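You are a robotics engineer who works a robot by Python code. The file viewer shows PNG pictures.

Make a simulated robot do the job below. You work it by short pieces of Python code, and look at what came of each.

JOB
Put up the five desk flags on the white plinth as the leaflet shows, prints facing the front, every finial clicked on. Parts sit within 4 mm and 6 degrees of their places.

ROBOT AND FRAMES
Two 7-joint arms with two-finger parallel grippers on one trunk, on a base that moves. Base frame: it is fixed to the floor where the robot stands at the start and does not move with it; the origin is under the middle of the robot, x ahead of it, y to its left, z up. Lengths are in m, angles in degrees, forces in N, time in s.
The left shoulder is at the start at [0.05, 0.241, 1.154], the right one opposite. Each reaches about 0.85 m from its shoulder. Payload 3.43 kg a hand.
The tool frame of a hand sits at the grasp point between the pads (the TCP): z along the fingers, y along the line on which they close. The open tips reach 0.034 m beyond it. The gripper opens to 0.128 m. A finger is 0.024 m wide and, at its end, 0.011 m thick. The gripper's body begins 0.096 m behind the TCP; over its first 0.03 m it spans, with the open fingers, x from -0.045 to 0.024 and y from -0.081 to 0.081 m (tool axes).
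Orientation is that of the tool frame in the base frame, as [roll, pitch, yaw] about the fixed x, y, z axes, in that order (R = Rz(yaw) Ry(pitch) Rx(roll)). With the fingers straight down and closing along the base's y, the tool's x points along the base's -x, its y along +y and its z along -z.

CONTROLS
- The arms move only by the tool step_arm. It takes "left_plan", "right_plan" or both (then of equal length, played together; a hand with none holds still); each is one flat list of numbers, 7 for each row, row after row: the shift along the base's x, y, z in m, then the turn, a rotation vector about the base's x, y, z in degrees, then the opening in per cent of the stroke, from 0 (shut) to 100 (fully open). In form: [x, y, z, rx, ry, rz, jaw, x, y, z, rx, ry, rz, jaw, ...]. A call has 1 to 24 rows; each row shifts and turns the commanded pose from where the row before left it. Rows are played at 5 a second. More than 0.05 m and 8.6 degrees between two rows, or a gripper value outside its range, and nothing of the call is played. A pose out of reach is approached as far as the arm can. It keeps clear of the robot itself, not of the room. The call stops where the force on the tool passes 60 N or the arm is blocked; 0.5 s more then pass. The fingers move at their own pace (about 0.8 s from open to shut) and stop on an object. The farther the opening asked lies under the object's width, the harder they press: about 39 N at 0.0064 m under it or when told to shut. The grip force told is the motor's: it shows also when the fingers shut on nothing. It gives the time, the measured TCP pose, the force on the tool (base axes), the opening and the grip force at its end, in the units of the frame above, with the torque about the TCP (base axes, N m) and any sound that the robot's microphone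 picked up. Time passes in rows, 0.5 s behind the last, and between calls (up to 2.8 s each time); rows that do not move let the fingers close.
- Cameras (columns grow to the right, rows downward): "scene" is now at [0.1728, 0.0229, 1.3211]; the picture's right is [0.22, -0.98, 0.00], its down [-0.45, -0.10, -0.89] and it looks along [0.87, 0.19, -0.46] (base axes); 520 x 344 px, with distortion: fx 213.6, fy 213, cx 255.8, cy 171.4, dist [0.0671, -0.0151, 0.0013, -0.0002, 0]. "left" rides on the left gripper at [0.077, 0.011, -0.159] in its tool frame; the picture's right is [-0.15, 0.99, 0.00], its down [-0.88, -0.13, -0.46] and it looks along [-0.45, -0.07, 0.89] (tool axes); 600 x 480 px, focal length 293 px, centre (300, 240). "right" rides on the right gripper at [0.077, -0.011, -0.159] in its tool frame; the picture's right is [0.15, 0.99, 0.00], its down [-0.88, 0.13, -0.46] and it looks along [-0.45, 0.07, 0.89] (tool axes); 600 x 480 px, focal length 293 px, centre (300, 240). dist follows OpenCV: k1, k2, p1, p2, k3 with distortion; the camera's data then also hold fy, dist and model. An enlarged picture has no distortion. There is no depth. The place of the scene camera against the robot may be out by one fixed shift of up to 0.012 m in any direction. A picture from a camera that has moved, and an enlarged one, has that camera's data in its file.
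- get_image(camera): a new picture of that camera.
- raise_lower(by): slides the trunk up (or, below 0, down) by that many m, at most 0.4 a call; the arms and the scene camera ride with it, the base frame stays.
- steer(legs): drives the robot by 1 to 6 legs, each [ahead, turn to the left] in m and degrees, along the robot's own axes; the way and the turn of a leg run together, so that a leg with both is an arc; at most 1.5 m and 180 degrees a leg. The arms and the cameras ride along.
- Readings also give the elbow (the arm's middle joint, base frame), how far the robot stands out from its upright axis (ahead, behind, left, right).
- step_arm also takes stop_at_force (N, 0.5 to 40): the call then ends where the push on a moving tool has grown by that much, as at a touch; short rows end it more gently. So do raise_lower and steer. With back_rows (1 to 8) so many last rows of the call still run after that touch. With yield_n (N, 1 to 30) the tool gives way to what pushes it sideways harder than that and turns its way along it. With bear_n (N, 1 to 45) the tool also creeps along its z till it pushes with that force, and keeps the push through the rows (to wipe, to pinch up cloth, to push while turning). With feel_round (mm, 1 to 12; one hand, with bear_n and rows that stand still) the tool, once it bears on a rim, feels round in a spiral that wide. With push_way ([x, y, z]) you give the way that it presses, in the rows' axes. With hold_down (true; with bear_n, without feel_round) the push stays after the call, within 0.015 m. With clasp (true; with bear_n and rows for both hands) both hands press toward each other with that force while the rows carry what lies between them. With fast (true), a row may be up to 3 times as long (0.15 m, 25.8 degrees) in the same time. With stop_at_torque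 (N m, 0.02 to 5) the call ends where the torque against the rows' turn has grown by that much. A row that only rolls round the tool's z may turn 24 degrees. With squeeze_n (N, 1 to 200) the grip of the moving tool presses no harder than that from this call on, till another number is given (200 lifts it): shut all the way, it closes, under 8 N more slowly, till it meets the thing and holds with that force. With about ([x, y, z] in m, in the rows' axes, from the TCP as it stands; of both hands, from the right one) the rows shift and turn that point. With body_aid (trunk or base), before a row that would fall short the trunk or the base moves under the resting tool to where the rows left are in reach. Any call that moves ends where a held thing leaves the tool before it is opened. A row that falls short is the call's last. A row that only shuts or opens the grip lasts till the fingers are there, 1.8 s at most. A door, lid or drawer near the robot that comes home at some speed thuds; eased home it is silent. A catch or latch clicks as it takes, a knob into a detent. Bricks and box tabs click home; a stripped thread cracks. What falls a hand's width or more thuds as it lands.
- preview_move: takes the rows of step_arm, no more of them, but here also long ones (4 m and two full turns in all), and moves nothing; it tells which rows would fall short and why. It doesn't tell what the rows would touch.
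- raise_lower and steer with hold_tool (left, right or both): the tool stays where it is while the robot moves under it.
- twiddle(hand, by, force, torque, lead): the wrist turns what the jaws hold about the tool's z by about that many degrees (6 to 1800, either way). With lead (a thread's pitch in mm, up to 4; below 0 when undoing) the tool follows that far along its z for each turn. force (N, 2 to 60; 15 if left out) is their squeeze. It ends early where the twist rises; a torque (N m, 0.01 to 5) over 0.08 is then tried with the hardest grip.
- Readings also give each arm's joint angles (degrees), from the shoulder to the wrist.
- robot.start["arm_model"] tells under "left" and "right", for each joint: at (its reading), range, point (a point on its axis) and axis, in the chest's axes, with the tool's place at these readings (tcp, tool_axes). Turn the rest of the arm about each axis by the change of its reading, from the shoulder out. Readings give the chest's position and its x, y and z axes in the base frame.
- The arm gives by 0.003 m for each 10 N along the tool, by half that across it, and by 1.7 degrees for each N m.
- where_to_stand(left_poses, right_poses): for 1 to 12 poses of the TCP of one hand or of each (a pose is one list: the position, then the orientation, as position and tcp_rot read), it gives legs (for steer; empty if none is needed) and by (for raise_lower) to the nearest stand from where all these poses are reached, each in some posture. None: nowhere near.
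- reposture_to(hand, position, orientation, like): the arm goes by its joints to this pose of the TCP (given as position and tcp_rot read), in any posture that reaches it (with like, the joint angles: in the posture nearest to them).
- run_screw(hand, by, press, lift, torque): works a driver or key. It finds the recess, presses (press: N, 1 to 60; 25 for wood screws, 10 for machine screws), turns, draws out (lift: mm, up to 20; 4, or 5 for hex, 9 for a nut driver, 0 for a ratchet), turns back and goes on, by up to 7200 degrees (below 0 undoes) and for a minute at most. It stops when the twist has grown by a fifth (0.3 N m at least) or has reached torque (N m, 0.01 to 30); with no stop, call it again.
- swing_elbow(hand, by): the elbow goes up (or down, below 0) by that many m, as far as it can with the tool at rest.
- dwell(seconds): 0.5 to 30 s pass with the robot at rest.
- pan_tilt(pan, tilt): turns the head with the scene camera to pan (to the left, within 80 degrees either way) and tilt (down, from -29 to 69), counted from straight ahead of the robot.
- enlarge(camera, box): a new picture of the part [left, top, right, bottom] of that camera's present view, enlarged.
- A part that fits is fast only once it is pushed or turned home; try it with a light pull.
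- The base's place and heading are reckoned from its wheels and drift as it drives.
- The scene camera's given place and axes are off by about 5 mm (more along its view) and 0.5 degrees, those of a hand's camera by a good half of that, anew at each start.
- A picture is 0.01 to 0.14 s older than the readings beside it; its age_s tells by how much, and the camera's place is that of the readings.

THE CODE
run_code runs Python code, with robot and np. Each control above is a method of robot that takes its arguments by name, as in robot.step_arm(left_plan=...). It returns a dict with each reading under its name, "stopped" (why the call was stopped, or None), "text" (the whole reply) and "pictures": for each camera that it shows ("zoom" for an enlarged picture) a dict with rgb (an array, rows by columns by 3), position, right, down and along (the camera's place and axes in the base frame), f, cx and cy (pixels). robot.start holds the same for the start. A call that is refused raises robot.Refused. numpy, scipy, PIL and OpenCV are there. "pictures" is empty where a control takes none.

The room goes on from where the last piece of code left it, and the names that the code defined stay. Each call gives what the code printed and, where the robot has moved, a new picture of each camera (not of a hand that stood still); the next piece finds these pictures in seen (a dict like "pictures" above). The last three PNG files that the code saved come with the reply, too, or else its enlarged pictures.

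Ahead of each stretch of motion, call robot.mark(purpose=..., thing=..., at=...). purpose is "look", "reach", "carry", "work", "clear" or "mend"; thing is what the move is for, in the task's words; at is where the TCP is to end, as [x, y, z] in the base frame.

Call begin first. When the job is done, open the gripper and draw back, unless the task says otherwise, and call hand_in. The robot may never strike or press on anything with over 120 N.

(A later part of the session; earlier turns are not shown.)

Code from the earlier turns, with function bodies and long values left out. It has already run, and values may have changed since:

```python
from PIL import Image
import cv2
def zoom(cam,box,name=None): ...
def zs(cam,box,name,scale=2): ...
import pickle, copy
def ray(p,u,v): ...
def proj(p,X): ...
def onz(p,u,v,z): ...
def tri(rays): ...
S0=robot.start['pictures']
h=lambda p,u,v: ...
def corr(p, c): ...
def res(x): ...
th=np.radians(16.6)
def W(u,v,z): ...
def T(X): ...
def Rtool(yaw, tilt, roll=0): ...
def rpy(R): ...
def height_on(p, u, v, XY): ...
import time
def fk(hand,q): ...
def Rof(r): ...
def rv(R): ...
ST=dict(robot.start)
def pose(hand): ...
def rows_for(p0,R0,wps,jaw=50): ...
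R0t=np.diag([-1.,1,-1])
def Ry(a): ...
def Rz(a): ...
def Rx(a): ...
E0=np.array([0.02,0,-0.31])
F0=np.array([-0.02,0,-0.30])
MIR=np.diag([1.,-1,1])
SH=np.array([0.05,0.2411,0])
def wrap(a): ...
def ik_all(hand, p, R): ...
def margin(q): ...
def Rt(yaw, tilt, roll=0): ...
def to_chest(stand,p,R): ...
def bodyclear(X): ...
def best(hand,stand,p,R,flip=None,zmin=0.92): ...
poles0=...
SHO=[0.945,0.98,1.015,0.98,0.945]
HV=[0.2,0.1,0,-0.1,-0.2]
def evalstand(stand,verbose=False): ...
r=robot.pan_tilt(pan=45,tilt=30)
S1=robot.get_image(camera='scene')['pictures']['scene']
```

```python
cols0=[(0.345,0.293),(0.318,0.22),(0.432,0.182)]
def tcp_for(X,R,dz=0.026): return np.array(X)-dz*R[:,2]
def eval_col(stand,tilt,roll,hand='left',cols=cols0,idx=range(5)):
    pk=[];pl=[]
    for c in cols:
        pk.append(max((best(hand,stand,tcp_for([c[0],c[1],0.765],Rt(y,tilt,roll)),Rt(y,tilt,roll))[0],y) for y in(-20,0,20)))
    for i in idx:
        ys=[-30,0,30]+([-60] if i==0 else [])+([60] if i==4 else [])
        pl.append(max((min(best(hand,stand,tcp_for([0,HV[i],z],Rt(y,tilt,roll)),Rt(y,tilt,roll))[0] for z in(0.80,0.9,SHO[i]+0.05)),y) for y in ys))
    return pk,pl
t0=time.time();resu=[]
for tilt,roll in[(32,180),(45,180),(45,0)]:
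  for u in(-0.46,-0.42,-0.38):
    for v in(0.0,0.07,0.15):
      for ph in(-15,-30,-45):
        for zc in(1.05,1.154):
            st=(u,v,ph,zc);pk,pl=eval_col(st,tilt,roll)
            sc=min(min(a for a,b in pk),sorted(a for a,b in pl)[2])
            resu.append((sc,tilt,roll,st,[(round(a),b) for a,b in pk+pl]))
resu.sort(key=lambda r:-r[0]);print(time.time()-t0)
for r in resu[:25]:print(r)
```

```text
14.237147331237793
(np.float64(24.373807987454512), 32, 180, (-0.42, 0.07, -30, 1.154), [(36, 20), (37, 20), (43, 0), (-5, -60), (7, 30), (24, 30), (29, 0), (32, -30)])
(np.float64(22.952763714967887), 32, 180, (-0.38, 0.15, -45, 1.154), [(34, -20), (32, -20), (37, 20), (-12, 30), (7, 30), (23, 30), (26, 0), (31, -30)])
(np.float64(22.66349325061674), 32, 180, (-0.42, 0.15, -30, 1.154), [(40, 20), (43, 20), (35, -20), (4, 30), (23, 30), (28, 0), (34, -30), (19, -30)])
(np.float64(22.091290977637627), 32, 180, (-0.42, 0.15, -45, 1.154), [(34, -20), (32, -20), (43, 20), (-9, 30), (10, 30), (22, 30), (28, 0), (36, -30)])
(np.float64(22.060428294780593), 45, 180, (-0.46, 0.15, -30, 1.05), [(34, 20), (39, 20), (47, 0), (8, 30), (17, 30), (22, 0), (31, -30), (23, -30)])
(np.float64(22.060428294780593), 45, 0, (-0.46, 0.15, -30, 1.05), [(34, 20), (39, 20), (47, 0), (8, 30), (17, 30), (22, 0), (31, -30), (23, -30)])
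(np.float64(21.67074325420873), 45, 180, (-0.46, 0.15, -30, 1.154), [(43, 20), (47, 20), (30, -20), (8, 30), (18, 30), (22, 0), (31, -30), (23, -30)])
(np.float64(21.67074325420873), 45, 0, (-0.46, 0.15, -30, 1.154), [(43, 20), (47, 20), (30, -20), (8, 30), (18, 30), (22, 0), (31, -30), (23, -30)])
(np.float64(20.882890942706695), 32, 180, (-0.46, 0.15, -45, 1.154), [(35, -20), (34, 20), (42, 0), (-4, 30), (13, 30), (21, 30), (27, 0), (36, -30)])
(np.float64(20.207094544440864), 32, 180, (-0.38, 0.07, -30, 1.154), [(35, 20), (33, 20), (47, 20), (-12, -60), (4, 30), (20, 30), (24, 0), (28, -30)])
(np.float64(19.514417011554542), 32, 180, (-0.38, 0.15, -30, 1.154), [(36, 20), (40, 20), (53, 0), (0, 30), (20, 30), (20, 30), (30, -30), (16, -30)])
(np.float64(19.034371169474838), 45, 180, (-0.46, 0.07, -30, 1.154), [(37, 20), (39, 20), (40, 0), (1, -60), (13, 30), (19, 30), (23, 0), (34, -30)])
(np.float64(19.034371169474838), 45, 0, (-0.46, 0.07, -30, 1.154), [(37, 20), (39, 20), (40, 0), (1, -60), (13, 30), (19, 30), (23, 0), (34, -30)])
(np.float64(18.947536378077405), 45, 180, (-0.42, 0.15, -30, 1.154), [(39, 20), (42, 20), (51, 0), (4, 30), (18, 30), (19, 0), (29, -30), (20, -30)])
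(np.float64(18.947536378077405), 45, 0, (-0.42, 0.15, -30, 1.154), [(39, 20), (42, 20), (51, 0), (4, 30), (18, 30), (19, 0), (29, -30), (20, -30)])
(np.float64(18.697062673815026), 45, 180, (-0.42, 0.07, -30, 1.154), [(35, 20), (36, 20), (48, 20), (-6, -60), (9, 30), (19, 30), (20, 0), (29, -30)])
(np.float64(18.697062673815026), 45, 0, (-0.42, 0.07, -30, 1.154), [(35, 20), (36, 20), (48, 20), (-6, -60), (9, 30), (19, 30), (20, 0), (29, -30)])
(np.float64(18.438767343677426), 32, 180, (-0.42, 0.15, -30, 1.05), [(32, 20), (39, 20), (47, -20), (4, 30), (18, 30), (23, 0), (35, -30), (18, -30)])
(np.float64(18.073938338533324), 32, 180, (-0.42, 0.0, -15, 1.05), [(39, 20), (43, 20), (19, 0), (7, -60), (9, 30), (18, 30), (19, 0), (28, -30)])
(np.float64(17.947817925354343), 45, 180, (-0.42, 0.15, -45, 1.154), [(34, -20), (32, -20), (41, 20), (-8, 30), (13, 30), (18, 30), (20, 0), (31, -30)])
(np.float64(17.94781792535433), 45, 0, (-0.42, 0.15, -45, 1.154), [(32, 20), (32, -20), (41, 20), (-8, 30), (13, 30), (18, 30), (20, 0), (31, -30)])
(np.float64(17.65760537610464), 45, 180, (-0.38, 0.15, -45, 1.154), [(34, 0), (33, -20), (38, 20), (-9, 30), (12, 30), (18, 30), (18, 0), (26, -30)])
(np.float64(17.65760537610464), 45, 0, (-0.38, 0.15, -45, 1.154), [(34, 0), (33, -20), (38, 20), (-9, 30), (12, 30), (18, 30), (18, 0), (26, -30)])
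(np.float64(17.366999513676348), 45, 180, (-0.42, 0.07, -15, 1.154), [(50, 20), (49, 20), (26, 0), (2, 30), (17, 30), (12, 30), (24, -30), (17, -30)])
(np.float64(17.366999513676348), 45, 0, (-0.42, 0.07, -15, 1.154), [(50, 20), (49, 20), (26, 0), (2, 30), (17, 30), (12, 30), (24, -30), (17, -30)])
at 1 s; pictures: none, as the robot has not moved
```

```python
from PIL import ImageDraw
def draw(p,pts=(),lines=(),name='z1.png',scale=2,col=(255,0,0)):
    im=Image.fromarray(p['rgb']); im=im.resize((im.width*scale,im.height*scale),Image.LANCZOS); d=ImageDraw.Draw(im)
    f=lambda X:tuple((proj(p,X)+OFF)*scale)
    for X in pts:
        u,v=f(X); d.line([u-7,v,u+7,v],fill=(0,255,0)); d.line([u,v-7,u,v+7],fill=(0,255,0))
    for L in lines: d.line([f(X) for X in L],fill=col)
    if name: im.save(name)
    return im
OFF=0.0
def fingers(hand,st=None):
    st=st or ST; p=np.array(st[hand+'_position']);R=Rof(st[hand+'_tcp_rot']);w=st[hand+'_grip_width']/2
    return [[p+R@np.array(x) for x in[(0.012,s*w,-0.06),(0.012,s*w,0.034),(-0.012,s*w,0.034),(-0.012,s*w,-0.06)]] for s in(-1,1)]
def side(ims,name):
    w=sum(i.width for i in ims);hh=max(i.height for i in ims);o=Image.new('RGB',(w,hh));x=0
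    for i in ims:o.paste(i,(x,0));x+=i.width
    o.save(name)
FZ={}
for hd,bx,nm in(('left',([150,195,250,275],[360,165,460,245]),'z1.png'),('right',([140,170,240,250],[350,195,450,275]),'z2.png')):
    FZ[hd]=[zoom(hd,b) for b in bx]
    side([draw(p,lines=fingers(hd),name=None,scale=1) for p in FZ[hd]],nm)
    p,R=pose(hd); c=FZ[hd][0]; print(R.T@(c['position']-p),R.T@c['right'],R.T@c['down'],R.T@c['along'],c['f'],c['cx'],c['cy'])
```

```text
[ 0.0753  0.0125 -0.1581] [-0.1474  0.989   0.0002] [-0.8793 -0.1309 -0.458 ] [-0.453  -0.0677  0.8889] 1759.7 900.0 270.0
[ 0.0756 -0.0105 -0.1583] [0.1463 0.9893 0.0009] [-0.8799  0.1305 -0.4569] [-0.4521  0.0661  0.8896] 1759.7 960.0 420.0
at 1 s; pictures: z1.png, z2.png
```

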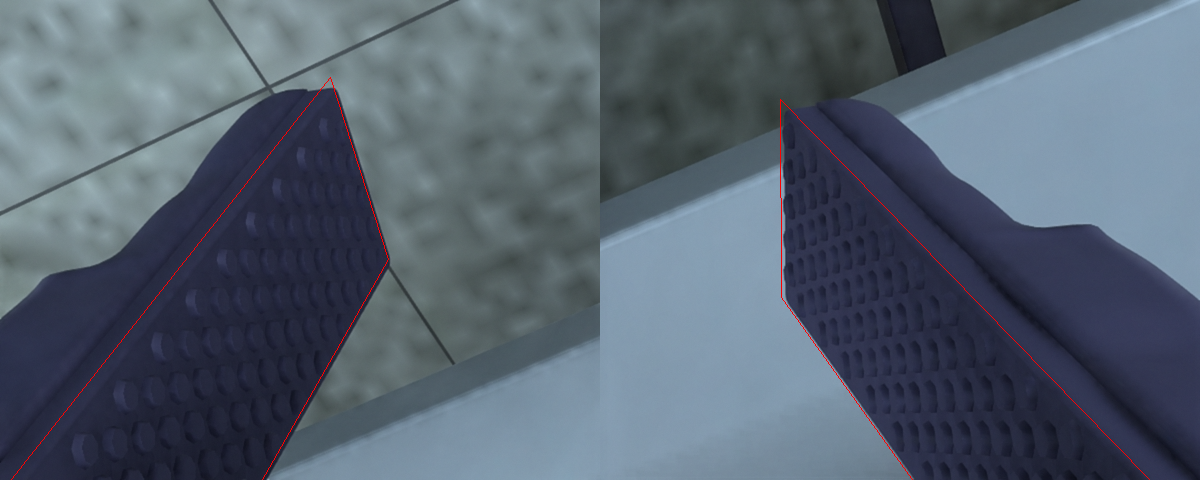

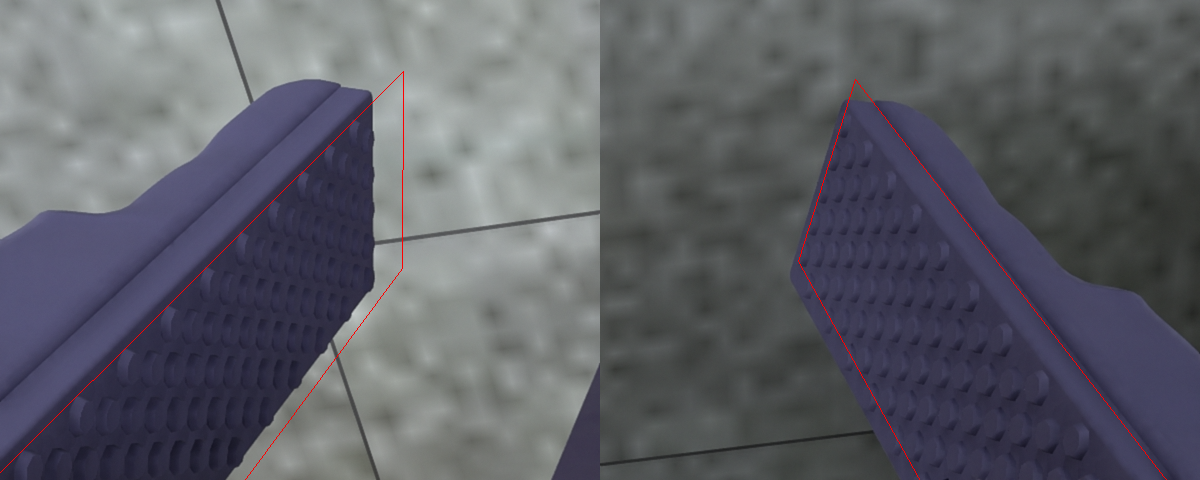

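```python
st1=(-0.43,0.06,-28,1.154)
for flip in(1,-1):
  for yaw in(-28,0,30):
    print('flip',flip,'yaw',yaw)
    for n,p in[('pre',(0.084,0.455,1.10)),('BL',(0.084,0.455,1.0)),('FL',(0.023,0.425,0.93)),('h1',(0,.2,.93)),('h3up',(0,0,1.06)),('h5',(0,-.2,.93)),('h5up',(0,-.2,1.0))]:
        s,q=best('left',st1,p,Rt(yaw,0,180),flip);print('  ',n,round(s),None if q is None else q.round())
print('collars')
for flip in(1,-1):
  for tilt,roll in((32,180),(45,0)):
    print(flip,tilt,roll)
    for n,p,y in[('c1',(0.345,0.293,.765),10),('c3',(0.432,0.182,.765),0),('h3',(0,0,1.06),0),('h3',(0,0,.8),0),('h5',(0,-.2,1.0),-20),('h5',(0,-.2,.8),-20)]:
        R=Rt(y,tilt,roll);s,q=best('left',st1,tcp_for(p,R),R,flip);print('  ',n,round(s),None if q is None else q.round())
```

```text
flip 1 yaw -28
   pre 29 [138.   6.  98.  93.  41.  78.  90.]
   BL 34 [135.  11. 108. 101.  45.  62.  87.]
   FL 25 [144.  14. 118. 119.  42.  39.  86.]
   h1 10 [  45.   79.  -39.  134.  -91.  100. -129.]
   h3up 32 [ 131.   36. -114.  107.  -58.   83. -118.]
   h5 26 [  94.    3.  -94.   69.  -85.   88. -114.]
   h5up 25 [ 106.    2.  -98.   67.  -73.   89. -117.]
flip 1 yaw 0
   pre 29 [138.   6.  98.  93.  41.  78. 118.]
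   BL 34 [135.  11. 108. 101.  45.  62. 115.]
   FL 25 [144.  14. 118. 119.  42.  39. 114.]
   h1 10 [  45.   79.  -39.  134.  -91.  100. -101.]
   h3up 32 [ 131.   36. -114.  107.  -58.   83.  -90.]
   h5 26 [ 94.   3. -94.  69. -85.  88. -86.]
   h5up 25 [106.   2. -98.  67. -73.  89. -89.]
flip 1 yaw 30
   pre 28 [128.   5.  88.  93.  53.  86. 140.]
   BL 32 [128.   9. 103. 101.  54.  68. 140.]
   FL 25 [144.  14. 118. 119.  42.  39. 144.]
   h1 10 [ 45.  79. -39. 134. -91. 100. -71.]
   h3up 32 [ 131.   36. -114.  107.  -58.   83.  -60.]
   h5 26 [ 94.   3. -94.  69. -85.  88. -56.]
   h5up 25 [106.   2. -98.  67. -73.  89. -59.]
flip -1 yaw -28
   pre 29 [ 135.    6.   95.   93. -135.  -81.  -93.]
   BL 33 [ 132.   10.  105.  101. -130.  -65.  -96.]
   FL 25 [ 144.   14.  118.  119. -138.  -39.  -94.]
   h1 10 [  45.   79.  -39.  134.   89. -100.   51.]
   h3up 32 [ 131.   36. -114.  107.  122.  -83.   62.]
   h5 26 [ 94.   3. -94.  69.  95. -88.  66.]
   h5up 25 [106.   2. -98.  67. 107. -89.  63.]
flip -1 yaw 0
   pre 29 [ 135.    6.   95.   93. -135.  -81.  -65.]
   BL 33 [ 132.   10.  105.  101. -130.  -65.  -68.]
   FL 25 [ 144.   14.  118.  119. -138.  -39.  -66.]
   h1 10 [  45.   79.  -39.  134.   89. -100.   79.]
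   h3up 32 [ 131.   36. -114.  107.  122.  -83.   90.]
   h5 26 [ 94.   3. -94.  69.  95. -88.  94.]
   h5up 25 [106.   2. -98.  67. 107. -89.  91.]
flip -1 yaw 30
   pre 29 [ 135.    6.   95.   93. -135.  -81.  -35.]
   BL 33 [ 132.   10.  105.  101. -130.  -65.  -38.]
   FL 25 [ 144.   14.  118.  119. -138.  -39.  -36.]
   h1 10 [  45.   79.  -39.  134.   89. -100.  109.]
   h3up 32 [ 131.   36. -114.  107.  122.  -83.  120.]
   h5 26 [ 94.   3. -94.  69.  95. -88. 124.]
   h5up 25 [106.   2. -98.  67. 107. -89. 121.]
collars
1 32 180
   c1 29 [  42.   61.  -50.   75. -135.   60. -126.]
   c3 29 [  79.   36. -112.   35.  -91.   39. -143.]
   h3 18 [ 128.   30. -100.  126.  -85.   96.  -61.]
   h3 18 [  81.   28. -110.  126. -135.   97.  -48.]
   h5 28 [ 111.    5.  -99.   98. -102.   86.  -79.]
   h5 28 [  78.    5. -102.   94. -135.   85.  -76.]
1 45 0
   c1 15 [  87.   64. -126.   84. -149.   42.  102.]
   c3 34 [  78.   44. -113.   54. -130.   32.   75.]
   h3 9 [123.  24. -97. 133. -96. 106. 131.]
   h3 16 [  93.   10. -131.  126. -135.   97.  155.]
   h5 25 [ 112.    2. -103.  106. -114.   89.  113.]
   h5 21 [  85.   -2. -117.   97. -141.   85.  122.]
-1 32 180
   c1 36 [ 32.  54. -29.  75.  36. -66.  47.]
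   c3 33 [ 55.  18.  12.  35.  -4. -60.   8.]
   h3 18 [ 128.   30. -100.  126.   95.  -96.  119.]
   h3 18 [  81.   28. -110.  126.   45.  -97.  132.]
   h5 28 [111.   5. -99.  98.  78. -86. 101.]
   h5 28 [  78.    5. -102.   94.   45.  -85.  104.]
-1 45 0
   c1 34 [  22.   56.  -29.   84.   20.  -57. -118.]
   c3 46 [  57.   44.  -66.   54.   34.  -43. -124.]
   h3 9 [ 123.   24.  -97.  133.   84. -106.  -49.]
   h3 16 [  93.   10. -131.  126.   45.  -97.  -25.]
   h5 25 [ 112.    2. -103.  106.   66.  -89.  -67.]
   h5 24 [  78.    1. -110.   97.   33.  -90.  -64.]
at 1 s; pictures: none, as the robot has not moved
```

```python
def best(hand,stand,p,R,flip=None,zmin=0.92,q3max=30):
    pc,Rc=to_chest(stand,p,R); s=ik_all(hand,pc,Rc)
    if s is None: return -99,None
    q,el,w=s; ok=(q[:,1]<90)&(q[:,2]<q3max)&(margin(q)>-20)
    if flip is not None: ok&=np.sign(q[:,5])==flip
    if not ok.any(): return -98,None
    q=q[ok];el=el[ok]; m=margin(q)
    cl=np.min([bodyclear(el+(w-el)*t) for t in(0,.33,.66,1)]+[np.full(len(q),bodyclear(w+0.12*Rc[:,2])[0])],0)-0.06
    sc=np.minimum(m,cl*500); sc=np.minimum(sc,(80-q[:,1])+10); sc=np.minimum(sc,np.abs(q[:,5])+5)
    elw=el@Rz(np.radians(stand[2])).T+[stand[0],stand[1],stand[3]]
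    sc=np.minimum(sc,np.where(elw[:,0]>-0.22,(elw[:,2]-zmin)*500,99))
    i=sc.argmax(); return sc[i],q[i]
def eval_pole(stand,tilt,roll,flip):
    out=[]
    for k in('FL','BL','FR','BR'):
        p=np.array(poles0[k])
        out.append(max((min(best('left',stand,p+[0,0,dz],Rt(y,tilt,roll),flip)[0] for dz in(-0.03,0.03)),y) for y in(-30,0,30)))
    for v,z in zip(HV,SHO):
        out.append(max((min(best('left',stand,[0,v,z+dz],Rt(y,tilt,roll),flip)[0] for dz in(-0.03,0.03)),y) for y in(-30,0,30)))
    return out
resu=[]
for tilt in(0,15,32):
  for u in(-0.5,-0.46,-0.42):
    for v in(-0.03,0.04,0.11):
      for ph in(0,-16,-30):
        for zc in(1.154,1.22):
            st=(u,v,ph,zc);o=eval_pole(st,tilt,180,-1)
            resu.append((round(min(a for a,b in o)),tilt,st,[(round(a),b) for a,b in o]))
resu.sort(key=lambda r:-r[0])
for t in(0,15,32):
    for r in [r for r in resu if r[1]==t][:8]:print(r)
```

```text
(10, 0, (-0.5, -0.03, -16, 1.22), [(12, 30), (16, 30), (10, 30), (19, 30), (21, 30), (31, 30), (34, 30), (36, 30), (23, 30)])
(9, 0, (-0.46, 0.04, -16, 1.22), [(13, 30), (10, 30), (11, 30), (19, 30), (26, 30), (34, 30), (35, 30), (31, 30), (9, 30)])
(8, 0, (-0.46, -0.03, -16, 1.22), [(11, 30), (8, 30), (9, 30), (12, 30), (17, 30), (28, 30), (35, 30), (37, 30), (25, 30)])
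(7, 0, (-0.46, 0.04, -16, 1.154), [(7, 30), (9, 30), (7, 30), (19, 30), (26, 30), (33, 30), (33, 30), (29, 30), (9, 30)])
(6, 0, (-0.5, -0.03, -16, 1.154), [(6, 30), (16, 30), (7, 30), (19, 30), (21, 30), (29, 30), (31, 30), (33, 30), (23, 30)])
(3, 0, (-0.5, 0.04, -16, 1.154), [(9, 30), (17, 30), (12, 30), (24, 30), (28, 30), (32, 30), (31, 30), (27, 30), (3, 30)])
(3, 0, (-0.5, 0.04, -16, 1.22), [(13, 30), (16, 30), (12, 30), (24, 30), (31, 30), (34, 30), (34, 30), (29, 30), (3, 30)])
(3, 0, (-0.42, -0.03, 0, 1.154), [(18, 30), (20, 30), (22, 30), (27, 30), (31, 30), (33, 30), (35, 30), (23, 30), (3, 30)])
(15, 15, (-0.5, -0.03, -16, 1.22), [(18, 30), (15, 0), (18, -30), (18, -30), (20, -30), (27, 30), (32, 0), (42, -30), (31, -30)])
(15, 15, (-0.5, 0.04, -16, 1.22), [(21, -30), (15, -30), (18, -30), (20, 30), (25, 30), (33, 30), (39, -30), (37, -30), (17, -30)])
(14, 15, (-0.46, 0.04, -16, 1.22), [(16, 30), (14, 0), (17, -30), (18, -30), (17, 30), (26, 30), (34, 0), (37, -30), (18, -30)])
(13, 15, (-0.5, 0.04, -16, 1.154), [(15, -30), (13, 30), (13, -30), (20, 30), (25, 30), (30, 30), (39, -30), (36, -30), (17, -30)])
(12, 15, (-0.42, -0.03, 0, 1.154), [(16, -30), (21, 30), (17, 30), (28, 30), (20, 30), (26, 30), (34, 30), (30, -30), (12, -30)])
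(12, 15, (-0.42, -0.03, 0, 1.22), [(22, -30), (21, 30), (19, 0), (28, 30), (20, 30), (26, 30), (34, 30), (30, -30), (12, -30)])
(11, 15, (-0.5, -0.03, -16, 1.154), [(11, 30), (11, 0), (11, 0), (15, 30), (20, 30), (27, 30), (33, 0), (41, -30), (32, -30)])
(11, 15, (-0.46, -0.03, 0, 1.154), [(18, 30), (27, 30), (22, 30), (32, 30), (29, 30), (34, 30), (39, -30), (29, -30), (11, -30)])
(18, 32, (-0.46, -0.03, 0, 1.154), [(25, 0), (23, -30), (24, -30), (29, 30), (18, 30), (26, 30), (28, 30), (36, -30), (18, -30)])
(18, 32, (-0.46, -0.03, 0, 1.22), [(32, 0), (28, 0), (29, -30), (31, -30), (18, 30), (26, 30), (28, 0), (36, -30), (18, -30)])
(17, 32, (-0.5, -0.03, 0, 1.154), [(27, 0), (27, -30), (25, -30), (35, 30), (26, 30), (32, 30), (35, 0), (36, -30), (17, -30)])
(17, 32, (-0.5, -0.03, 0, 1.22), [(33, 0), (31, 0), (31, -30), (35, 30), (27, 30), (32, 30), (35, 0), (36, -30), (17, -30)])
(16, 32, (-0.5, 0.04, -16, 1.154), [(16, 30), (17, 0), (16, 0), (23, -30), (16, 30), (26, 30), (30, 0), (39, -30), (25, -30)])
(16, 32, (-0.5, 0.04, -16, 1.22), [(20, 30), (25, 0), (16, 0), (29, -30), (16, 30), (26, 30), (30, 0), (40, -30), (24, -30)])
(10, 32, (-0.5, 0.11, -16, 1.154), [(15, 0), (18, -30), (19, -30), (25, 30), (23, 30), (28, 30), (35, -30), (30, -30), (10, -30)])
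(10, 32, (-0.42, -0.03, 0, 1.22), [(31, -30), (26, 0), (28, -30), (30, -30), (10, 30), (18, 30), (26, 30), (29, -30), (17, -30)])
at 1 s; pictures: none, as the robot has not moved
```

```python
u0,v0,_=T([-0.0015,0.0004,0]);print(u0,v0)
stA=(u0+0.18*np.cos(th),v0-0.18*np.sin(th),-16.5,1.154);print(stA)
for flip in(1,-1):
    print('flip',flip)
    for n,p,ys in[('pre',(-0.05,0.425,1.02),(0,-20)),('FL',(0.023,0.425,0.915),(0,-20)),('BL',(0.084,0.455,0.915),(0,-20)),('BR',(0.083,0.335,0.96),(0,-20)),('h1',(0,.2,.915),(0,-30)),('h2',(0,.1,.915),(0,-30)),('h3',(0,0,.96),(0,-30)),('h4',(0,-.1,.915),(-20,-35)),('h5',(0,-.2,.915),(-30,-45))]:
        for y in ys:
            s,q=best('left',stA,p,Rt(y,35,180),flip);print('  ',n,y,round(s),None if q is None else q.round())
q0=np.array(ST['left_joint angles'])
for flip in(1,-1):
    pc,Rc=to_chest(stA,(-0.05,0.425,1.02),Rt(-15,35,180));q,el,w=ik_all('left',pc,Rc)
    for qq,e in zip(q,el):
        if np.sign(qq[5])==flip and margin(qq)>8 and qq[1]<90 and qq[2]<40:
            path=np.array([fk('left',q0+(qq-q0)*t)[0] for t in np.linspace(0,1,9)])
            dev=np.linalg.norm(path-np.linspace(path[0],path[-1],9),axis=1).max()
            print(qq.round(),e.round(2),round(dev,3),path[:,2].min().round(3),path[:,0].max().round(3))
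```

```text
-0.657858415964723 0.12901970603123075
(np.float64(-0.4853603525609991), np.float64(0.07759579989833551), -16.5, 1.154)
flip 1
   pre 0 -98 None
   pre -20 -98 None
   FL 0 -98 None
   FL -20 -98 None
   BL 0 17 [ -16.   60.   29.  116. -128.   79. -155.]
   BL -20 -98 None
   BR 0 19 [  18.   63.   -4.  125. -132.   93. -134.]
   BR -20 17 [   4.   73.    6.  121. -115.   76. -155.]
   h1 0 6 [  36.   50.  -42.  138. -148.  107. -108.]
   h1 -30 6 [  11.   30.   -1.  138. -145.  105. -165.]
   h2 0 17 [  85.   39.  -94.  127. -132.   96.  -75.]
   h2 -30 12 [  35.   38.  -39.  132. -145.   98. -137.]
   h3 0 32 [ 111.   16. -111.  112. -110.   82.  -65.]
   h3 -30 24 [  75.   31.  -74.  120. -131.   91. -112.]
   h4 -20 33 [  90.   10.  -98.   99. -127.   81.  -89.]
   h4 -35 38 [  94.   15. -102.  103. -124.   68. -101.]
   h5 -30 19 [  83.   -4.  -90.   79. -131.   78. -107.]
   h5 -45 25 [  83.    2.  -90.   82. -126.   69. -122.]
flip -1
   pre 0 -98 None
   pre -20 -98 None
   FL 0 -98 None
   FL -20 -98 None
   BL 0 28 [ -8.  53.  28. 116.  48. -86.  19.]
   BL -20 -98 None
   BR 0 19 [ 18.  63.  -4. 125.  48. -93.  46.]
   BR -20 23 [ 10.  56.  11. 121.  57. -91.  16.]
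   h1 0 6 [  36.   50.  -42.  138.   32. -107.   72.]
   h1 -30 6 [  11.   25.    1.  138.   32. -108.   10.]
   h2 0 17 [ 85.  39. -94. 127.  48. -96. 105.]
   h2 -30 12 [ 35.  38. -39. 132.  35. -98.  43.]
   h3 0 32 [ 111.   16. -111.  112.   70.  -82.  115.]
   h3 -30 24 [ 75.  31. -74. 120.  49. -91.  68.]
   h4 -20 33 [ 90.  10. -98.  99.  53. -81.  91.]
   h4 -35 39 [ 86.  16. -94. 103.  51. -75.  74.]
   h5 -30 19 [ 83.  -4. -90.  79.  49. -78.  73.]
   h5 -45 25 [ 83.   2. -90.  82.  54. -69.  58.]
at 1 s; pictures: none, as the robot has not moved
```

```python
best.__defaults__=(None,0.92,75)
for stA in [(-0.505,0.083,-16.5,1.154),(-0.485,0.078,-16.5,1.154),(-0.485,0.03,-10,1.154)]:
  print(stA)
  for flip in(1,-1):
    print('flip',flip)
    for n,p,ys in[('pre',(-0.05,0.425,1.02),(0,)),('FL',(0.023,0.425,0.915),(0,-20)),('BL',(0.084,0.455,0.915),(0,)),('BR',(0.083,0.335,0.96),(0,)),('h1',(0,.2,.915),(0,30,-30)),('h2',(0,.1,.915),(0,-30)),('h3',(0,0,.96),(-15,)),('h4',(0,-.1,.915),(-30,)),('h5',(0,-.2,.915),(-40,))]:
        for y in ys:
            s,q=best('left',stA,p,Rt(y,35,180),flip);print('  ',n,y,round(s),None if q is None else q.round())
```

```text
(-0.505, 0.083, -16.5, 1.154)
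flip 1
   pre 0 4 [ -14.   56.   52.  140. -115.  109. -148.]
   FL 0 17 [ -14.   49.   30.  127. -135.   90. -155.]
   FL -20 8 [   4.   30.   40.  121. -135.  106.  164.]
   BL 0 21 [ -16.   69.   23.  112. -124.   72. -150.]
   BR 0 24 [  27.   66.  -15.  120. -130.   89. -132.]
   h1 0 10 [  43.   52.  -49.  134. -145.  103. -105.]
   h1 30 20 [ 107.   40. -119.  124. -116.   91.  -49.]
   h1 -30 10 [  15.   39.   -8.  134. -140.   98. -158.]
   h2 0 21 [  85.   38.  -94.  123. -131.   94.  -78.]
   h2 -30 16 [  37.   37.  -39.  128. -144.   96. -138.]
   h3 -15 31 [  99.   25. -100.  113. -120.   82.  -87.]
   h4 -30 36 [  90.   13.  -98.   98. -126.   73. -101.]
   h5 -40 22 [  83.   -1.  -89.   77. -127.   70. -120.]
flip -1
   pre 0 4 [ -14.   56.   52.  140.   65. -109.   32.]
   FL 0 17 [ -7.  42.  30. 127.  41. -96.  19.]
   FL -20 23 [-13.  46.  37. 121.  59. -89.  -2.]
   BL 0 32 [ -6.  57.  22. 112.  49. -82.  22.]
   BR 0 24 [ 27.  66. -15. 120.  50. -89.  48.]
   h1 0 10 [  43.   52.  -49.  134.   35. -103.   75.]
   h1 30 20 [ 107.   40. -119.  124.   64.  -91.  131.]
   h1 -30 10 [  14.   30.   -3.  134.   35. -104.   14.]
   h2 0 21 [ 85.  38. -94. 123.  49. -94. 102.]
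   h2 -30 16 [ 37.  37. -39. 128.  36. -96.  42.]
   h3 -15 31 [  99.   25. -100.  113.   60.  -82.   93.]
   h4 -30 37 [ 86.  14. -94.  98.  51. -76.  76.]
   h5 -40 22 [ 83.  -1. -89.  77.  53. -70.  60.]
(-0.485, 0.078, -16.5, 1.154)
flip 1
   pre 0 1 [ -14.   52.   56.  143. -114.  113. -150.]
   FL 0 13 [ -19.   48.   35.  131. -134.   90. -156.]
   FL -20 8 [   1.   28.   43.  124. -133.  107.  164.]
   BL 0 22 [ -25.   67.   32.  116. -124.   72. -150.]
   BR 0 19 [  18.   63.   -5.  125. -132.   93. -134.]
   h1 0 6 [  36.   50.  -42.  138. -148.  107. -107.]
   h1 30 16 [ 102.   43. -113.  128. -118.   96.  -47.]
   h1 -30 6 [  11.   30.   -1.  138. -145.  105. -165.]
   h2 0 17 [  85.   39.  -94.  127. -132.   96.  -75.]
   h2 -30 12 [  36.   38.  -39.  132. -145.   98. -136.]
   h3 -15 27 [  95.   26.  -95.  117. -123.   88.  -86.]
   h4 -30 37 [  90.   14.  -98.  102. -127.   75.  -98.]
   h5 -40 23 [  83.   -0.  -90.   81. -128.   72. -116.]
flip -1
   pre 0 1 [ -14.   52.   56.  143.   66. -113.   30.]
   FL 0 13 [  -8.   37.   35.  131.   40. -100.   14.]
   FL -20 20 [-14.  41.  42. 124.  58. -93.  -5.]
   BL 0 28 [ -8.  52.  29. 116.  48. -86.  19.]
   BR 0 19 [ 18.  63.  -5. 125.  48. -93.  46.]
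   h1 0 6 [  36.   50.  -42.  138.   32. -107.   73.]
   h1 30 16 [ 102.   43. -113.  128.   62.  -96.  133.]
   h1 -30 6 [  11.   25.    1.  138.   32. -108.   11.]
   h2 0 17 [ 85.  39. -94. 127.  48. -96. 105.]
   h2 -30 12 [ 36.  38. -39. 132.  35. -98.  44.]
   h3 -15 27 [ 95.  26. -95. 117.  57. -88.  94.]
   h4 -30 37 [ 86.  14. -94. 102.  51. -78.  80.]
   h5 -40 23 [ 83.  -0. -90.  81.  52. -72.  64.]
(-0.485, 0.03, -10, 1.154)
flip 1
   pre 0 10 [ -13.   57.   50.  134. -113.  105. -156.]
   FL 0 21 [ -26.   66.   31.  122. -123.   73. -151.]
   FL -20 10 [   4.   35.   36.  115. -129.  102.  162.]
   BL 0 16 [  -8.   74.   12.  106. -118.   66. -155.]
   BR 0 26 [  27.   62.  -13.  118. -130.   89. -141.]
   h1 0 9 [  28.   43.  -30.  135. -151.  106. -124.]
   h1 30 17 [  97.   46. -107.  127. -123.   96.  -57.]
   h1 -30 11 [  16.   48.  -11.  133. -131.   90. -159.]
   h2 0 17 [  73.   40.  -82.  127. -137.   98.  -89.]
   h2 -30 14 [  29.   31.  -29.  130. -146.  100. -151.]
   h3 -15 25 [  90.   28.  -90.  119. -125.   88.  -93.]
   h4 -30 37 [  90.   15.  -98.  105. -127.   72. -102.]
   h5 -40 23 [  83.    0.  -90.   86. -128.   71. -119.]
flip -1
   pre 0 10 [ -13.   57.   50.  134.   67. -105.   24.]
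   FL 0 22 [ -7.  47.  28. 122.  47. -90.  15.]
   FL -20 29 [-12.  52.  33. 115.  65. -84.  -7.]
   BL 0 32 [  4.  55.  17. 106.  50. -83.  13.]
   BR 0 26 [ 27.  62. -13. 118.  50. -89.  39.]
   h1 0 9 [  28.   43.  -30.  135.   29. -106.   56.]
   h1 30 17 [  97.   46. -107.  127.   57.  -96.  123.]
   h1 -30 11 [  13.   30.   -1.  133.   40. -103.    8.]
   h2 0 17 [ 73.  40. -82. 127.  43. -98.  91.]
   h2 -30 14 [  29.   31.  -29.  130.   34. -100.   29.]
   h3 -15 25 [ 90.  28. -90. 119.  55. -88.  87.]
   h4 -30 38 [ 86.  15. -94. 105.  51. -76.  76.]
   h5 -40 23 [ 83.   0. -90.  86.  52. -71.  61.]
at 1 s; pictures: none, as the robot has not moved
```

```python
stA=(u0+0.125*np.cos(th),v0-0.125*np.sin(th),-16.5,1.154);print(stA)
for n,p,ys in[('pre',(-0.08,0.42,1.04),(0,10)),('FL',(0.023,0.425,0.915),(0,10)),('BL',(0.084,0.455,0.915),(0,10)),('BR',(0.083,0.335,0.96),(0,)),('h1',(0,.2,.915),(0,15)),('h2',(0,.1,.915),(0,)),('h3',(0,0,.96),(-15,)),('h4',(0,-.1,.915),(-30,)),('h5',(0,-.2,.915),(-40,-50)),('h5',(0,-.2,.97),(-40,-50))]:
    for y in ys:
        s,q=best('left',stA,p,Rt(y,35,180),1);print('  ',n,y,round(s),None if q is None else q.round())
def upd(r):
    ST.update({k:v for k,v in r.items() if k!='pictures'}); return r
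def brief(r,hands=('left','right')):
    print('t',r.get('t'),'stopped',r.get('stopped'))
    for k,v in r.items():
        if k in('text','pictures','t','stopped','chest axes','stands out','head pan, tilt','trunk travel left (down, up)'):continue
        if (k.startswith('left_') and 'left' not in hands) or (k.startswith('right_') and 'right' not in hands):continue
        print('  ',k,v)
robot.mark(purpose='reach',thing='poles in the block',at=[0.45,0.295,1.084])
r=upd(robot.steer(legs=[[0.125,0]]));brief(r)
r=upd(robot.pan_tilt(pan=14,tilt=42))
```

```text
(np.float64(-0.5380680941565814), np.float64(0.09330866010560906), -16.5, 1.154)
   pre 0 4 [ -13.   63.   51.  140. -110.  108. -141.]
   pre 10 2 [ -11.   67.   45.  142. -114.  111. -127.]
   FL 0 22 [ -10.   60.   21.  122. -132.   83. -147.]
   FL 10 21 [  -2.   56.   14.  123. -141.   91. -138.]
   BL 0 20 [   3.   66.    8.  106. -127.   75. -152.]
   BL 10 28 [   9.   62.    4.  107. -136.   82. -142.]
   BR 0 26 [  38.   64.  -27.  113. -131.   88. -133.]
   h1 0 17 [  53.   52.  -57.  127. -142.   97. -104.]
   h1 15 21 [  90.   49. -100.  123. -129.   92.  -73.]
   h2 0 28 [  95.   36. -105.  116. -126.   84.  -78.]
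   h3 -15 38 [ 103.   23. -105.  106. -117.   75.  -90.]
   h4 -30 35 [  86.   12.  -93.   90. -127.   72. -109.]
   h5 -40 19 [  83.   -4.  -89.   67. -124.   66. -127.]
   h5 -50 22 [  83.   -1.  -89.   68. -119.   61. -139.]
   h5 -40 20 [  91.   -3.  -89.   67. -117.   68. -127.]
   h5 -50 23 [  91.   -0.  -89.   69. -111.   63. -139.]
t 2.9 stopped None
   left_position [0.4512, 0.2937, 1.0833]
   left_tcp_rot [-180.0, -0.1, -179.9]
   left_ft_force [-0.4, -0.4, -0.7]
   left_ft_torque [0.02, 0.01, 0.01]
   left_grip_width 0.1277
   left_finger_force 0.1
   left_joint angles [-17.8, 119.1, 41.1, 122.7, -55.9, 91.0, -132.1]
   left_elbow [0.2411, 0.508, 1.3018]
   right_position [0.5095, -0.4196, 1.0012]
   right_tcp_rot [-180.0, -0.1, 180.0]
   right_ft_force [0.2, 0.6, -0.3]
   right_ft_torque [0.01, -0.03, -0.01]
   right_grip_width 0.1281
   right_finger_force 0.1
   right_joint angles [-15.4, 117.3, 12.8, 108.2, 114.0, -78.3, 22.5]
   right_elbow [0.2305, -0.5137, 1.2907]
   robot x, y, heading [0.122, 0.0015, 0.0]
   chest position [0.1221, 0.0005, 1.1531]
at 4 s; pictures: scene, right, left
```

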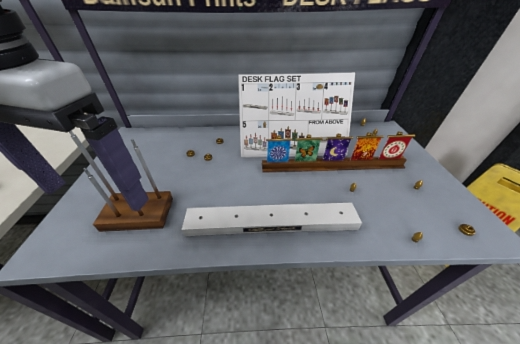

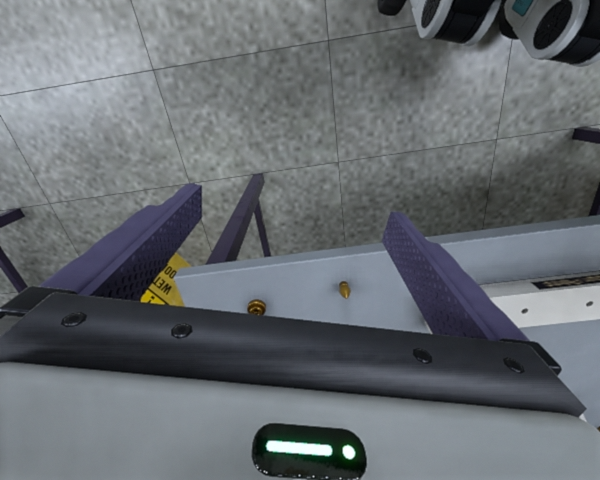

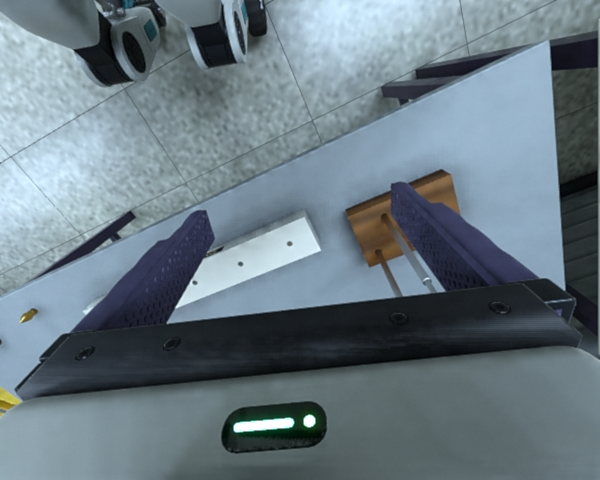

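```python
for hd in('left','right'):
    for pic,st in((S0[hd],robot.start),(seen[hd],ST)):
        p,R,_,_=fk(hd,st[hd+'_joint angles']);A=np.array(st['chest axes']).T
        print(hd,pic['position']-np.array(st['chest position']),pic['along'],pic['right'],np.array(st[hd+'_position'])-st['chest position'],p)
print(ST['chest axes'],ST['head pan, tilt'])
S2=dict(seen)
a=zs('scene',[345,110,425,175],'z1.png')
P2=zs('scene',[175,190,370,245],'z2.png')
B2=zs('scene',[65,125,185,235],'z3.png')
```

```text
left [0.2518 0.3079 0.0894] [ 0.4516 -0.067  -0.8897] [ 0.1457  0.9893 -0.0006] [ 0.3268  0.2955 -0.0688] [ 0.3273  0.2948 -0.07  ]
left [0.2532 0.3064 0.0886] [ 0.4505 -0.0654 -0.8904] [0.144  0.9896 0.0002] [ 0.3292  0.2932 -0.0697] [ 0.3273  0.2948 -0.07  ]
right [ 0.312  -0.4287  0.0056] [ 0.4504  0.0661 -0.8904] [-0.1463  0.9892 -0.0006] [ 0.3873 -0.4182 -0.1528] [ 0.3873 -0.4187 -0.1535]
right [ 0.3133 -0.43    0.0061] [ 0.45    0.0664 -0.8905] [-0.146   0.9893 -0.    ] [ 0.3875 -0.4201 -0.1518] [ 0.3873 -0.4187 -0.1535]
[[1.0, -0.0002, 0.0], [0.0002, 1.0, 0.0], [0.0, 0.0, 1.0]] [14.1, 42.0]
at 4 s; pictures: z1.png, z2.png, z3.png
```

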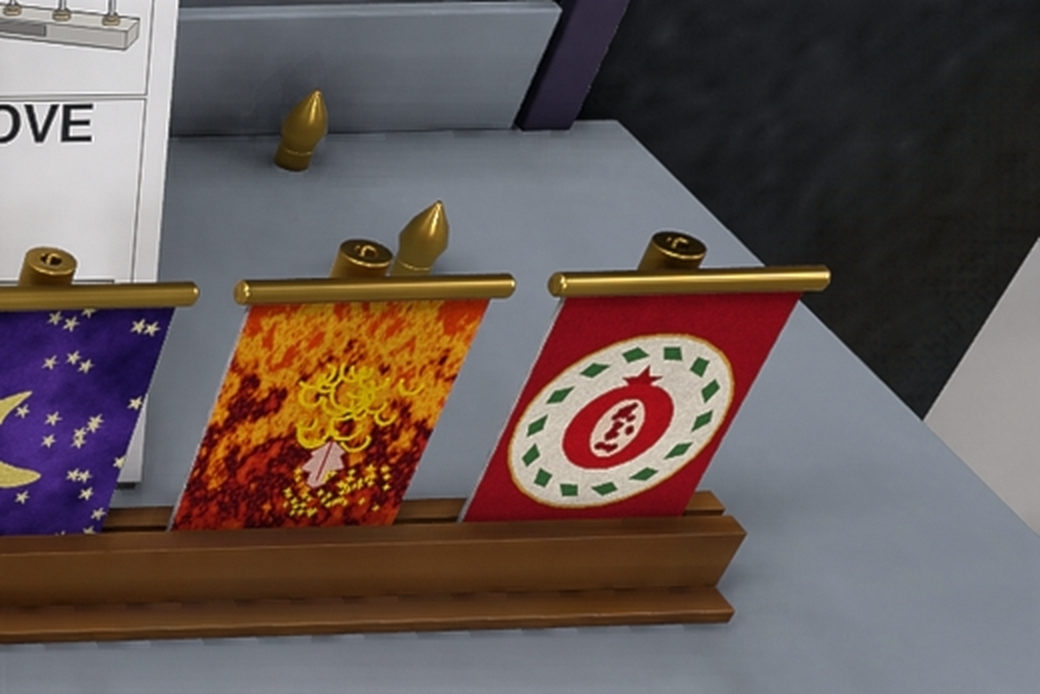

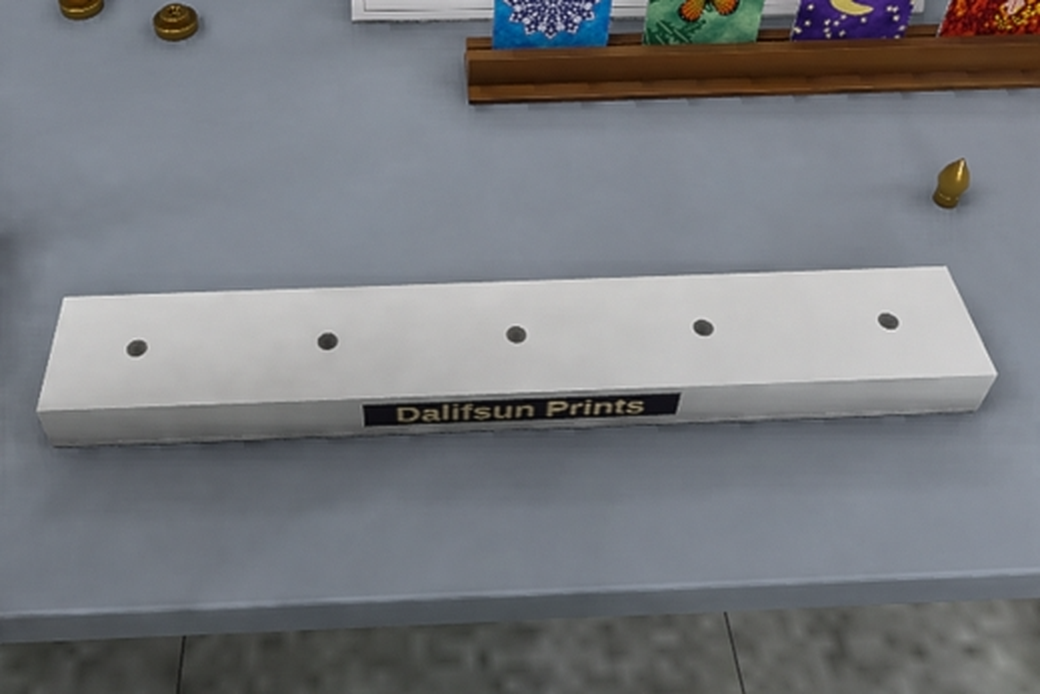

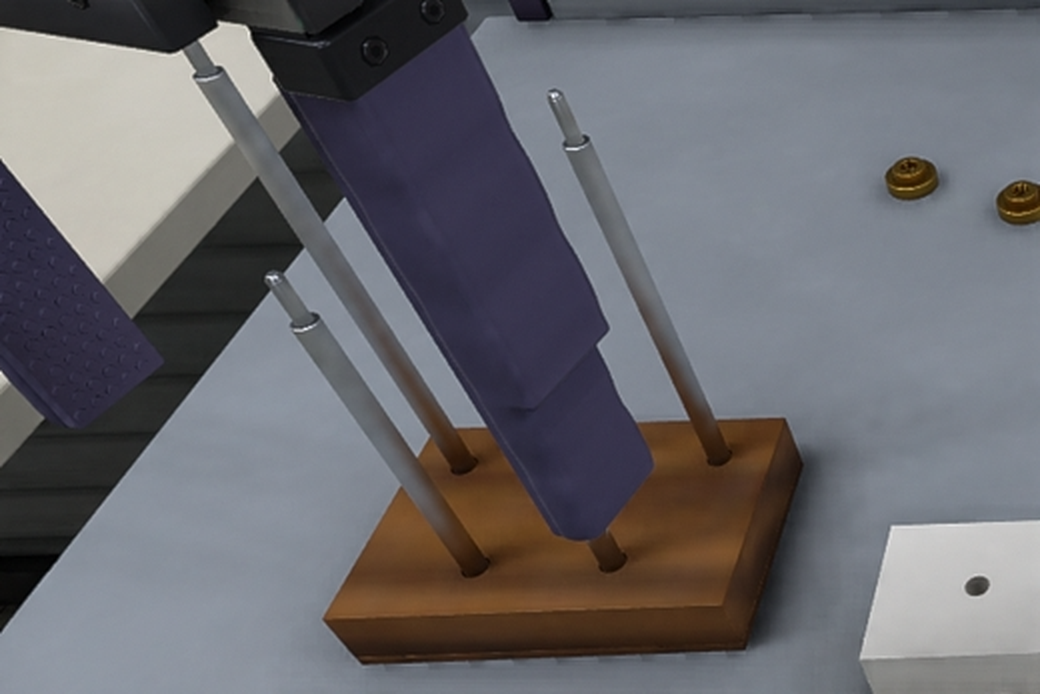

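```python
RW=Rz(th)
def chest(st=None):
    st=st or ST; return np.array(st['chest position']),np.array(st['chest axes']).T
def stand_now():
    c,A=chest(); t=T(c); return (t[0],t[1],np.degrees(np.arctan2(A[1,0],A[0,0])-th),t[2])
print(stand_now())
q0=np.array(ST['left_joint angles'])
for pre,yaw in[((-0.03,0.425,1.06),0),((-0.02,0.425,1.07),0)]:
    pc,Rc=to_chest(stand_now(),pre,Rt(yaw,35,180));q,el,w=ik_all('left',pc,Rc)
    for qq,e in zip(q,el):
        if qq[5]>0 and margin(qq)>5 and qq[1]<90 and qq[2]<75:
            path=np.array([T(chest()[0]+fk('left',q0+(qq-q0)*t)[0]) for t in np.linspace(0,1,9)])
            dev=np.linalg.norm(path-np.linspace(path[0],path[-1],9),axis=1).max()
            print(qq.round(),e.round(2),round(dev,3),path[:,2].min().round(3),path[:,0].max().round(3))
    print()
```

```text
(np.float64(-0.5391895124091992), np.float64(0.09374731840394157), np.float64(-16.611459155749827), np.float64(1.1532))
[   4.   67.   34.  129. -113.  108. -143.] [ 0.07  0.53 -0.11] 0.023 1.06 -0.03
[  -3.   71.   39.  129. -111.  104. -142.] [ 0.06  0.54 -0.09] 0.016 1.06 -0.03
[ -13.   74.   46.  129. -108.   99. -140.] [ 0.05  0.54 -0.07] 0.015 1.06 -0.03
[ -27.   77.   57.  129. -106.   95. -139.] [ 0.04  0.55 -0.05] 0.024 1.06 -0.03
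[ -46.   79.   74.  129. -104.   90. -138.] [ 0.02  0.55 -0.03] 0.041 1.06 -0.03

[  10.   69.   29.  126. -113.  108. -144.] [ 0.09  0.53 -0.1 ] 0.027 1.07 -0.02
[   3.   72.   33.  126. -110.  104. -142.] [ 0.07  0.54 -0.08] 0.019 1.07 -0.02
[  -6.   76.   40.  126. -108.  100. -140.] [ 0.06  0.54 -0.06] 0.014 1.07 -0.02
[ -21.   79.   52.  126. -106.   95. -139.] [ 0.05  0.55 -0.05] 0.02 1.07 -0.02
[ -43.   81.   71.  126. -103.   91. -138.] [ 0.03  0.55 -0.03] 0.039 1.069 -0.02
at 4 s; pictures: none, as the robot has not moved
```

```python
CAMN={'left':(np.array([0.077,0.011,-0.159]),),'right':(np.array([0.077,-0.011,-0.159]),)}
# my own forward kinematics on the clean geometry
def fk2(hand,q):
    a=np.radians(q); R=Ry(-a[0])@Rx(a[1])@Rz(a[2]); p=SH+R@E0; R=R@Ry(-a[3]); p=p+R@F0
    R=R@Rz(a[4])@Ry(-a[5])@Rz(a[6])@R0t; p=p+0.236*R[:,2]
    return (MIR@p,MIR@R@MIR) if hand=='right' else (p,R)
def orth(A): u,_,vt=np.linalg.svd(A); return u@vt
for hd in('left','right'):
    for pic,st in((S0[hd],robot.start),(S2[hd],ST)):
        c,A=chest(st);p,R=fk2(hd,st[hd+'_joint angles']);p=c+A@p;R=A@R
        print(hd,R.T@(pic['position']-p),np.degrees(rv(R.T@orth(np.array([pic['right'],pic['down'],pic['along']]).T))))
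def box_at(cam_raw,X,half):
    u,v=proj(cam_raw,X); Wd,Hh=(520,344) if 'dist' in cam_raw else (600,480)
    hh=half*Hh/Wd
    l=int(np.clip(round(u-half),0,Wd-2*half)); t=int(np.clip(round(v-hh),0,Hh-2*hh))
    return [l,t,int(l+2*half),int(t+2*hh)]
def dark_blob(p,uv,rad):
    g=p['rgb'].astype(float).mean(2); u,v=np.round(uv).astype(int); r=int(rad)
    y0,x0=max(v-r,0),max(u-r,0); sub=cv2.GaussianBlur(g,(0,0),1)[y0:v+r,x0:u+r]
    if sub.size==0: return None
    bg=np.percentile(sub,75); m=(sub<0.72*bg).astype(np.uint8)
    n,lab,stt,cen=cv2.connectedComponentsWithStats(m); bestb=None
    for i in range(1,n):
        x,y,w,hh,ar=stt[i]
        if x==0 or y==0 or x+w==sub.shape[1] or y+hh==sub.shape[0] or ar<30: continue
        if bestb is None or ar>bestb[1]:
            cn=cv2.findContours((lab==i).astype(np.uint8),cv2.RETR_EXTERNAL,cv2.CHAIN_APPROX_NONE)[0][0]
            e=cv2.fitEllipse(cn); bestb=(np.array(e[0])+[x0,y0]+0.5,ar,e[1])
    return bestb
ZP=0.794
HOLE=[W(0,v,ZP) for v in HV]
VIEWS=[]
def snap(cam,raw):
    st={k:copy.deepcopy(ST[k]) for k in('chest position','chest axes','left_joint angles','right_joint angles','head pan, tilt','t')}
    v=dict(cam=cam,st=st,raw={k:x for k,x in raw.items() if k!='rgb'},obs={}); VIEWS.append(v); return v
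def npx(p,uv): return np.array([(uv[0]-p['cx'])/p['f'],(uv[1]-p['cy'])/p['f']])
def see_holes(cam,idx,v=None,raw=None):
    raw=raw or robot.get_image(camera=cam)['pictures'][cam]; v=v or snap(cam,raw); ims=[]
    for i in idx:
        p=zoom(cam,box_at(raw,HOLE[i],50 if cam!='scene' else 43)); uv=proj(p,HOLE[i]); d=(HOLE[i]-p['position'])@p['along']
        b=dark_blob(p,uv,p['f']/d*0.022)
        if b: v['obs']['h%d'%i]=npx(p,b[0]); print(cam,i,b[0].round(1),(b[0]-uv).round(1),'dia',np.round(np.array(b[2])*d/p['f']*1000,1))
        else: print(cam,i,'none')
    return v
vs=see_holes('scene',range(5));vl=see_holes('left',[0,1,2]);vr=see_holes('right',[3,4])
Image.fromarray(np.zeros((4,4,3),np.uint8)).save('z1.png')
```

```text
left [ 0.0756  0.0134 -0.1594] [-20.05   -23.3895  96.3683]
left [ 0.0743  0.012  -0.1586] [-20.04   -23.2602  96.2809]
right [ 0.0755 -0.0101 -0.159 ] [-22.3586 -19.2882  79.914 ]
right [ 0.0741 -0.0114 -0.1595] [-22.3622 -19.2465  79.9311]
scene 0 [238.4 190.2] [-17.3  13.1] dia [ 8.4 10.9]
scene 1 [243.1 187.7] [-16.1  12.9] dia [ 8.8 10.7]
scene 2 [244.1 192.1] [-14.9  12.8] dia [ 8.8 10.4]
scene 3 [250.3 190.7] [-13.7  12.8] dia [ 8.3 10.9]
scene 4 [251.  190.6] [-12.6  13. ] dia [ 7.9 11.4]
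left 0 [298.1 232.4] [-4.5 -5.8] dia [ 9.  10.2]
left 1 [303.7 233.9] [ 2.3 -8.4] dia [ 8.6 10.5]
left 2 [305.5 226.9] [  8.3 -11. ] dia [ 8.  10.7]
right 3 [310.9 239.7] [ 9.6 -1.2] dia [ 7.1 11.7]
right 4 [284.4 232.9] [-15.6  -7.3] dia [6.8 9.7]
at 4 s; pictures: none, as the robot has not moved
```

```python
pre=W(-0.03,0.425,1.06);Rpre=RW@Rt(0,35,180)
robot.mark(purpose='reach',thing='short pole',at=[float(x) for x in W(0.023,0.425,0.915)])
r=upd(robot.reposture_to(hand='left',position=[float(x) for x in pre],orientation=[float(x) for x in rpy(Rpre)],like=[-3,71,39,129,-111,104,-142]));brief(r,('left',))
print(pre,rpy(Rpre))
c,A=chest();p,R=fk2('left',ST['left_joint angles']);print(c+A@p,rpy(A@R))
```

```text
t 6.6 stopped None
   left_position [0.517, 0.4642, 1.0595]
   left_tcp_rot [179.7, 35.1, -163.4]
   left_ft_force [0.2, -0.5, -0.1]
   left_ft_torque [-0.02, -0.02, 0.01]
   left_grip_width 0.1277
   left_finger_force 0.0
   left_joint angles [-3.2, 70.3, 38.5, 129.3, -111.2, 103.8, -141.9]
   left_elbow [0.1849, 0.5371, 1.0621]
   robot x, y, heading [0.1203, -0.0009, -0.3]
   chest position [0.1227, -0.0005, 1.156]
[0.5156 0.4634 1.06  ] [np.float64(-180.0), np.float64(35.000000000000014), np.float64(-163.4)]
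[0.5152 0.4631 1.0604] [np.float64(179.84107150515598), np.float64(34.97940601469918), np.float64(-163.33411698925084)]
at 7 s; pictures: scene, left
```

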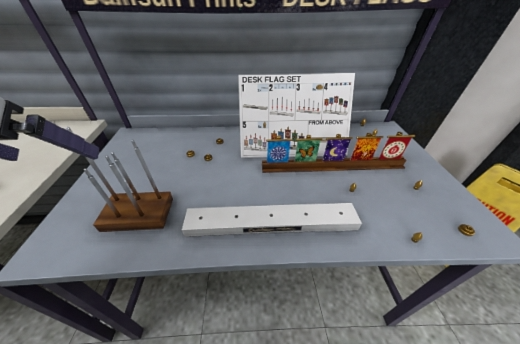

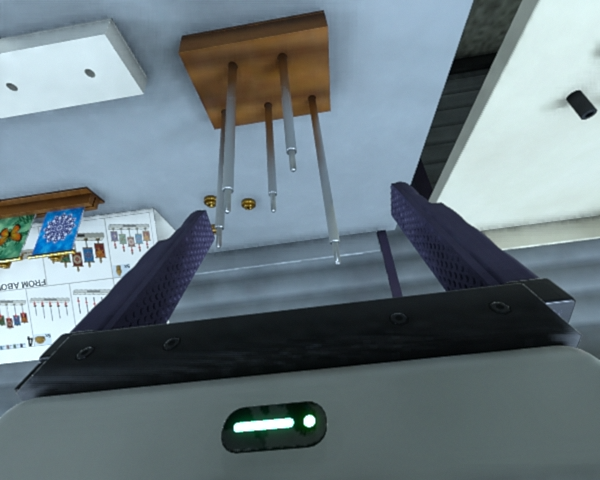

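```python
S3=dict(seen)
vs3=see_holes('scene',[0,2,4]);vl3=see_holes('left',[0,1])
print([ (vs3['obs'][k]-vs['obs'][k])*750 for k in vs3['obs']])
print(vs['raw']['position'],vs3['raw']['position'],vs['raw']['along'],vs3['raw']['along'])
LA=zs('left',[205,135,355,275],'z1.png')
LB=zs('left',[170,5,340,135],'z2.png')
SA=zs('scene',[72,133,182,235],'z3.png')
```

```text
scene 0 [238.9 192.1] [-16.9  12.8] dia [ 8.4 10.9]
scene 2 [243.7 187.8] [-14.7  12.7] dia [ 8.6 10.5]
scene 4 [249.9 186.3] [-12.4  12.9] dia [ 7.8 11.4]
left 0 [287.9 240.7] [-14.5  -0.3] dia [ 7.8 14. ]
left 1 [ 72.3 239.5] [-4.4 -3.5] dia [ 6.9 15.8]
[array([0.3092, 1.081 ]), array([-0.2119,  1.1138]), array([-0.6226,  1.1397])]
[0.2859 0.0229 1.2954] [0.286  0.0228 1.2969] [ 0.7212  0.1806 -0.6688] [ 0.7212  0.1805 -0.6688]
at 7 s; pictures: z1.png, z2.png, z3.png
```

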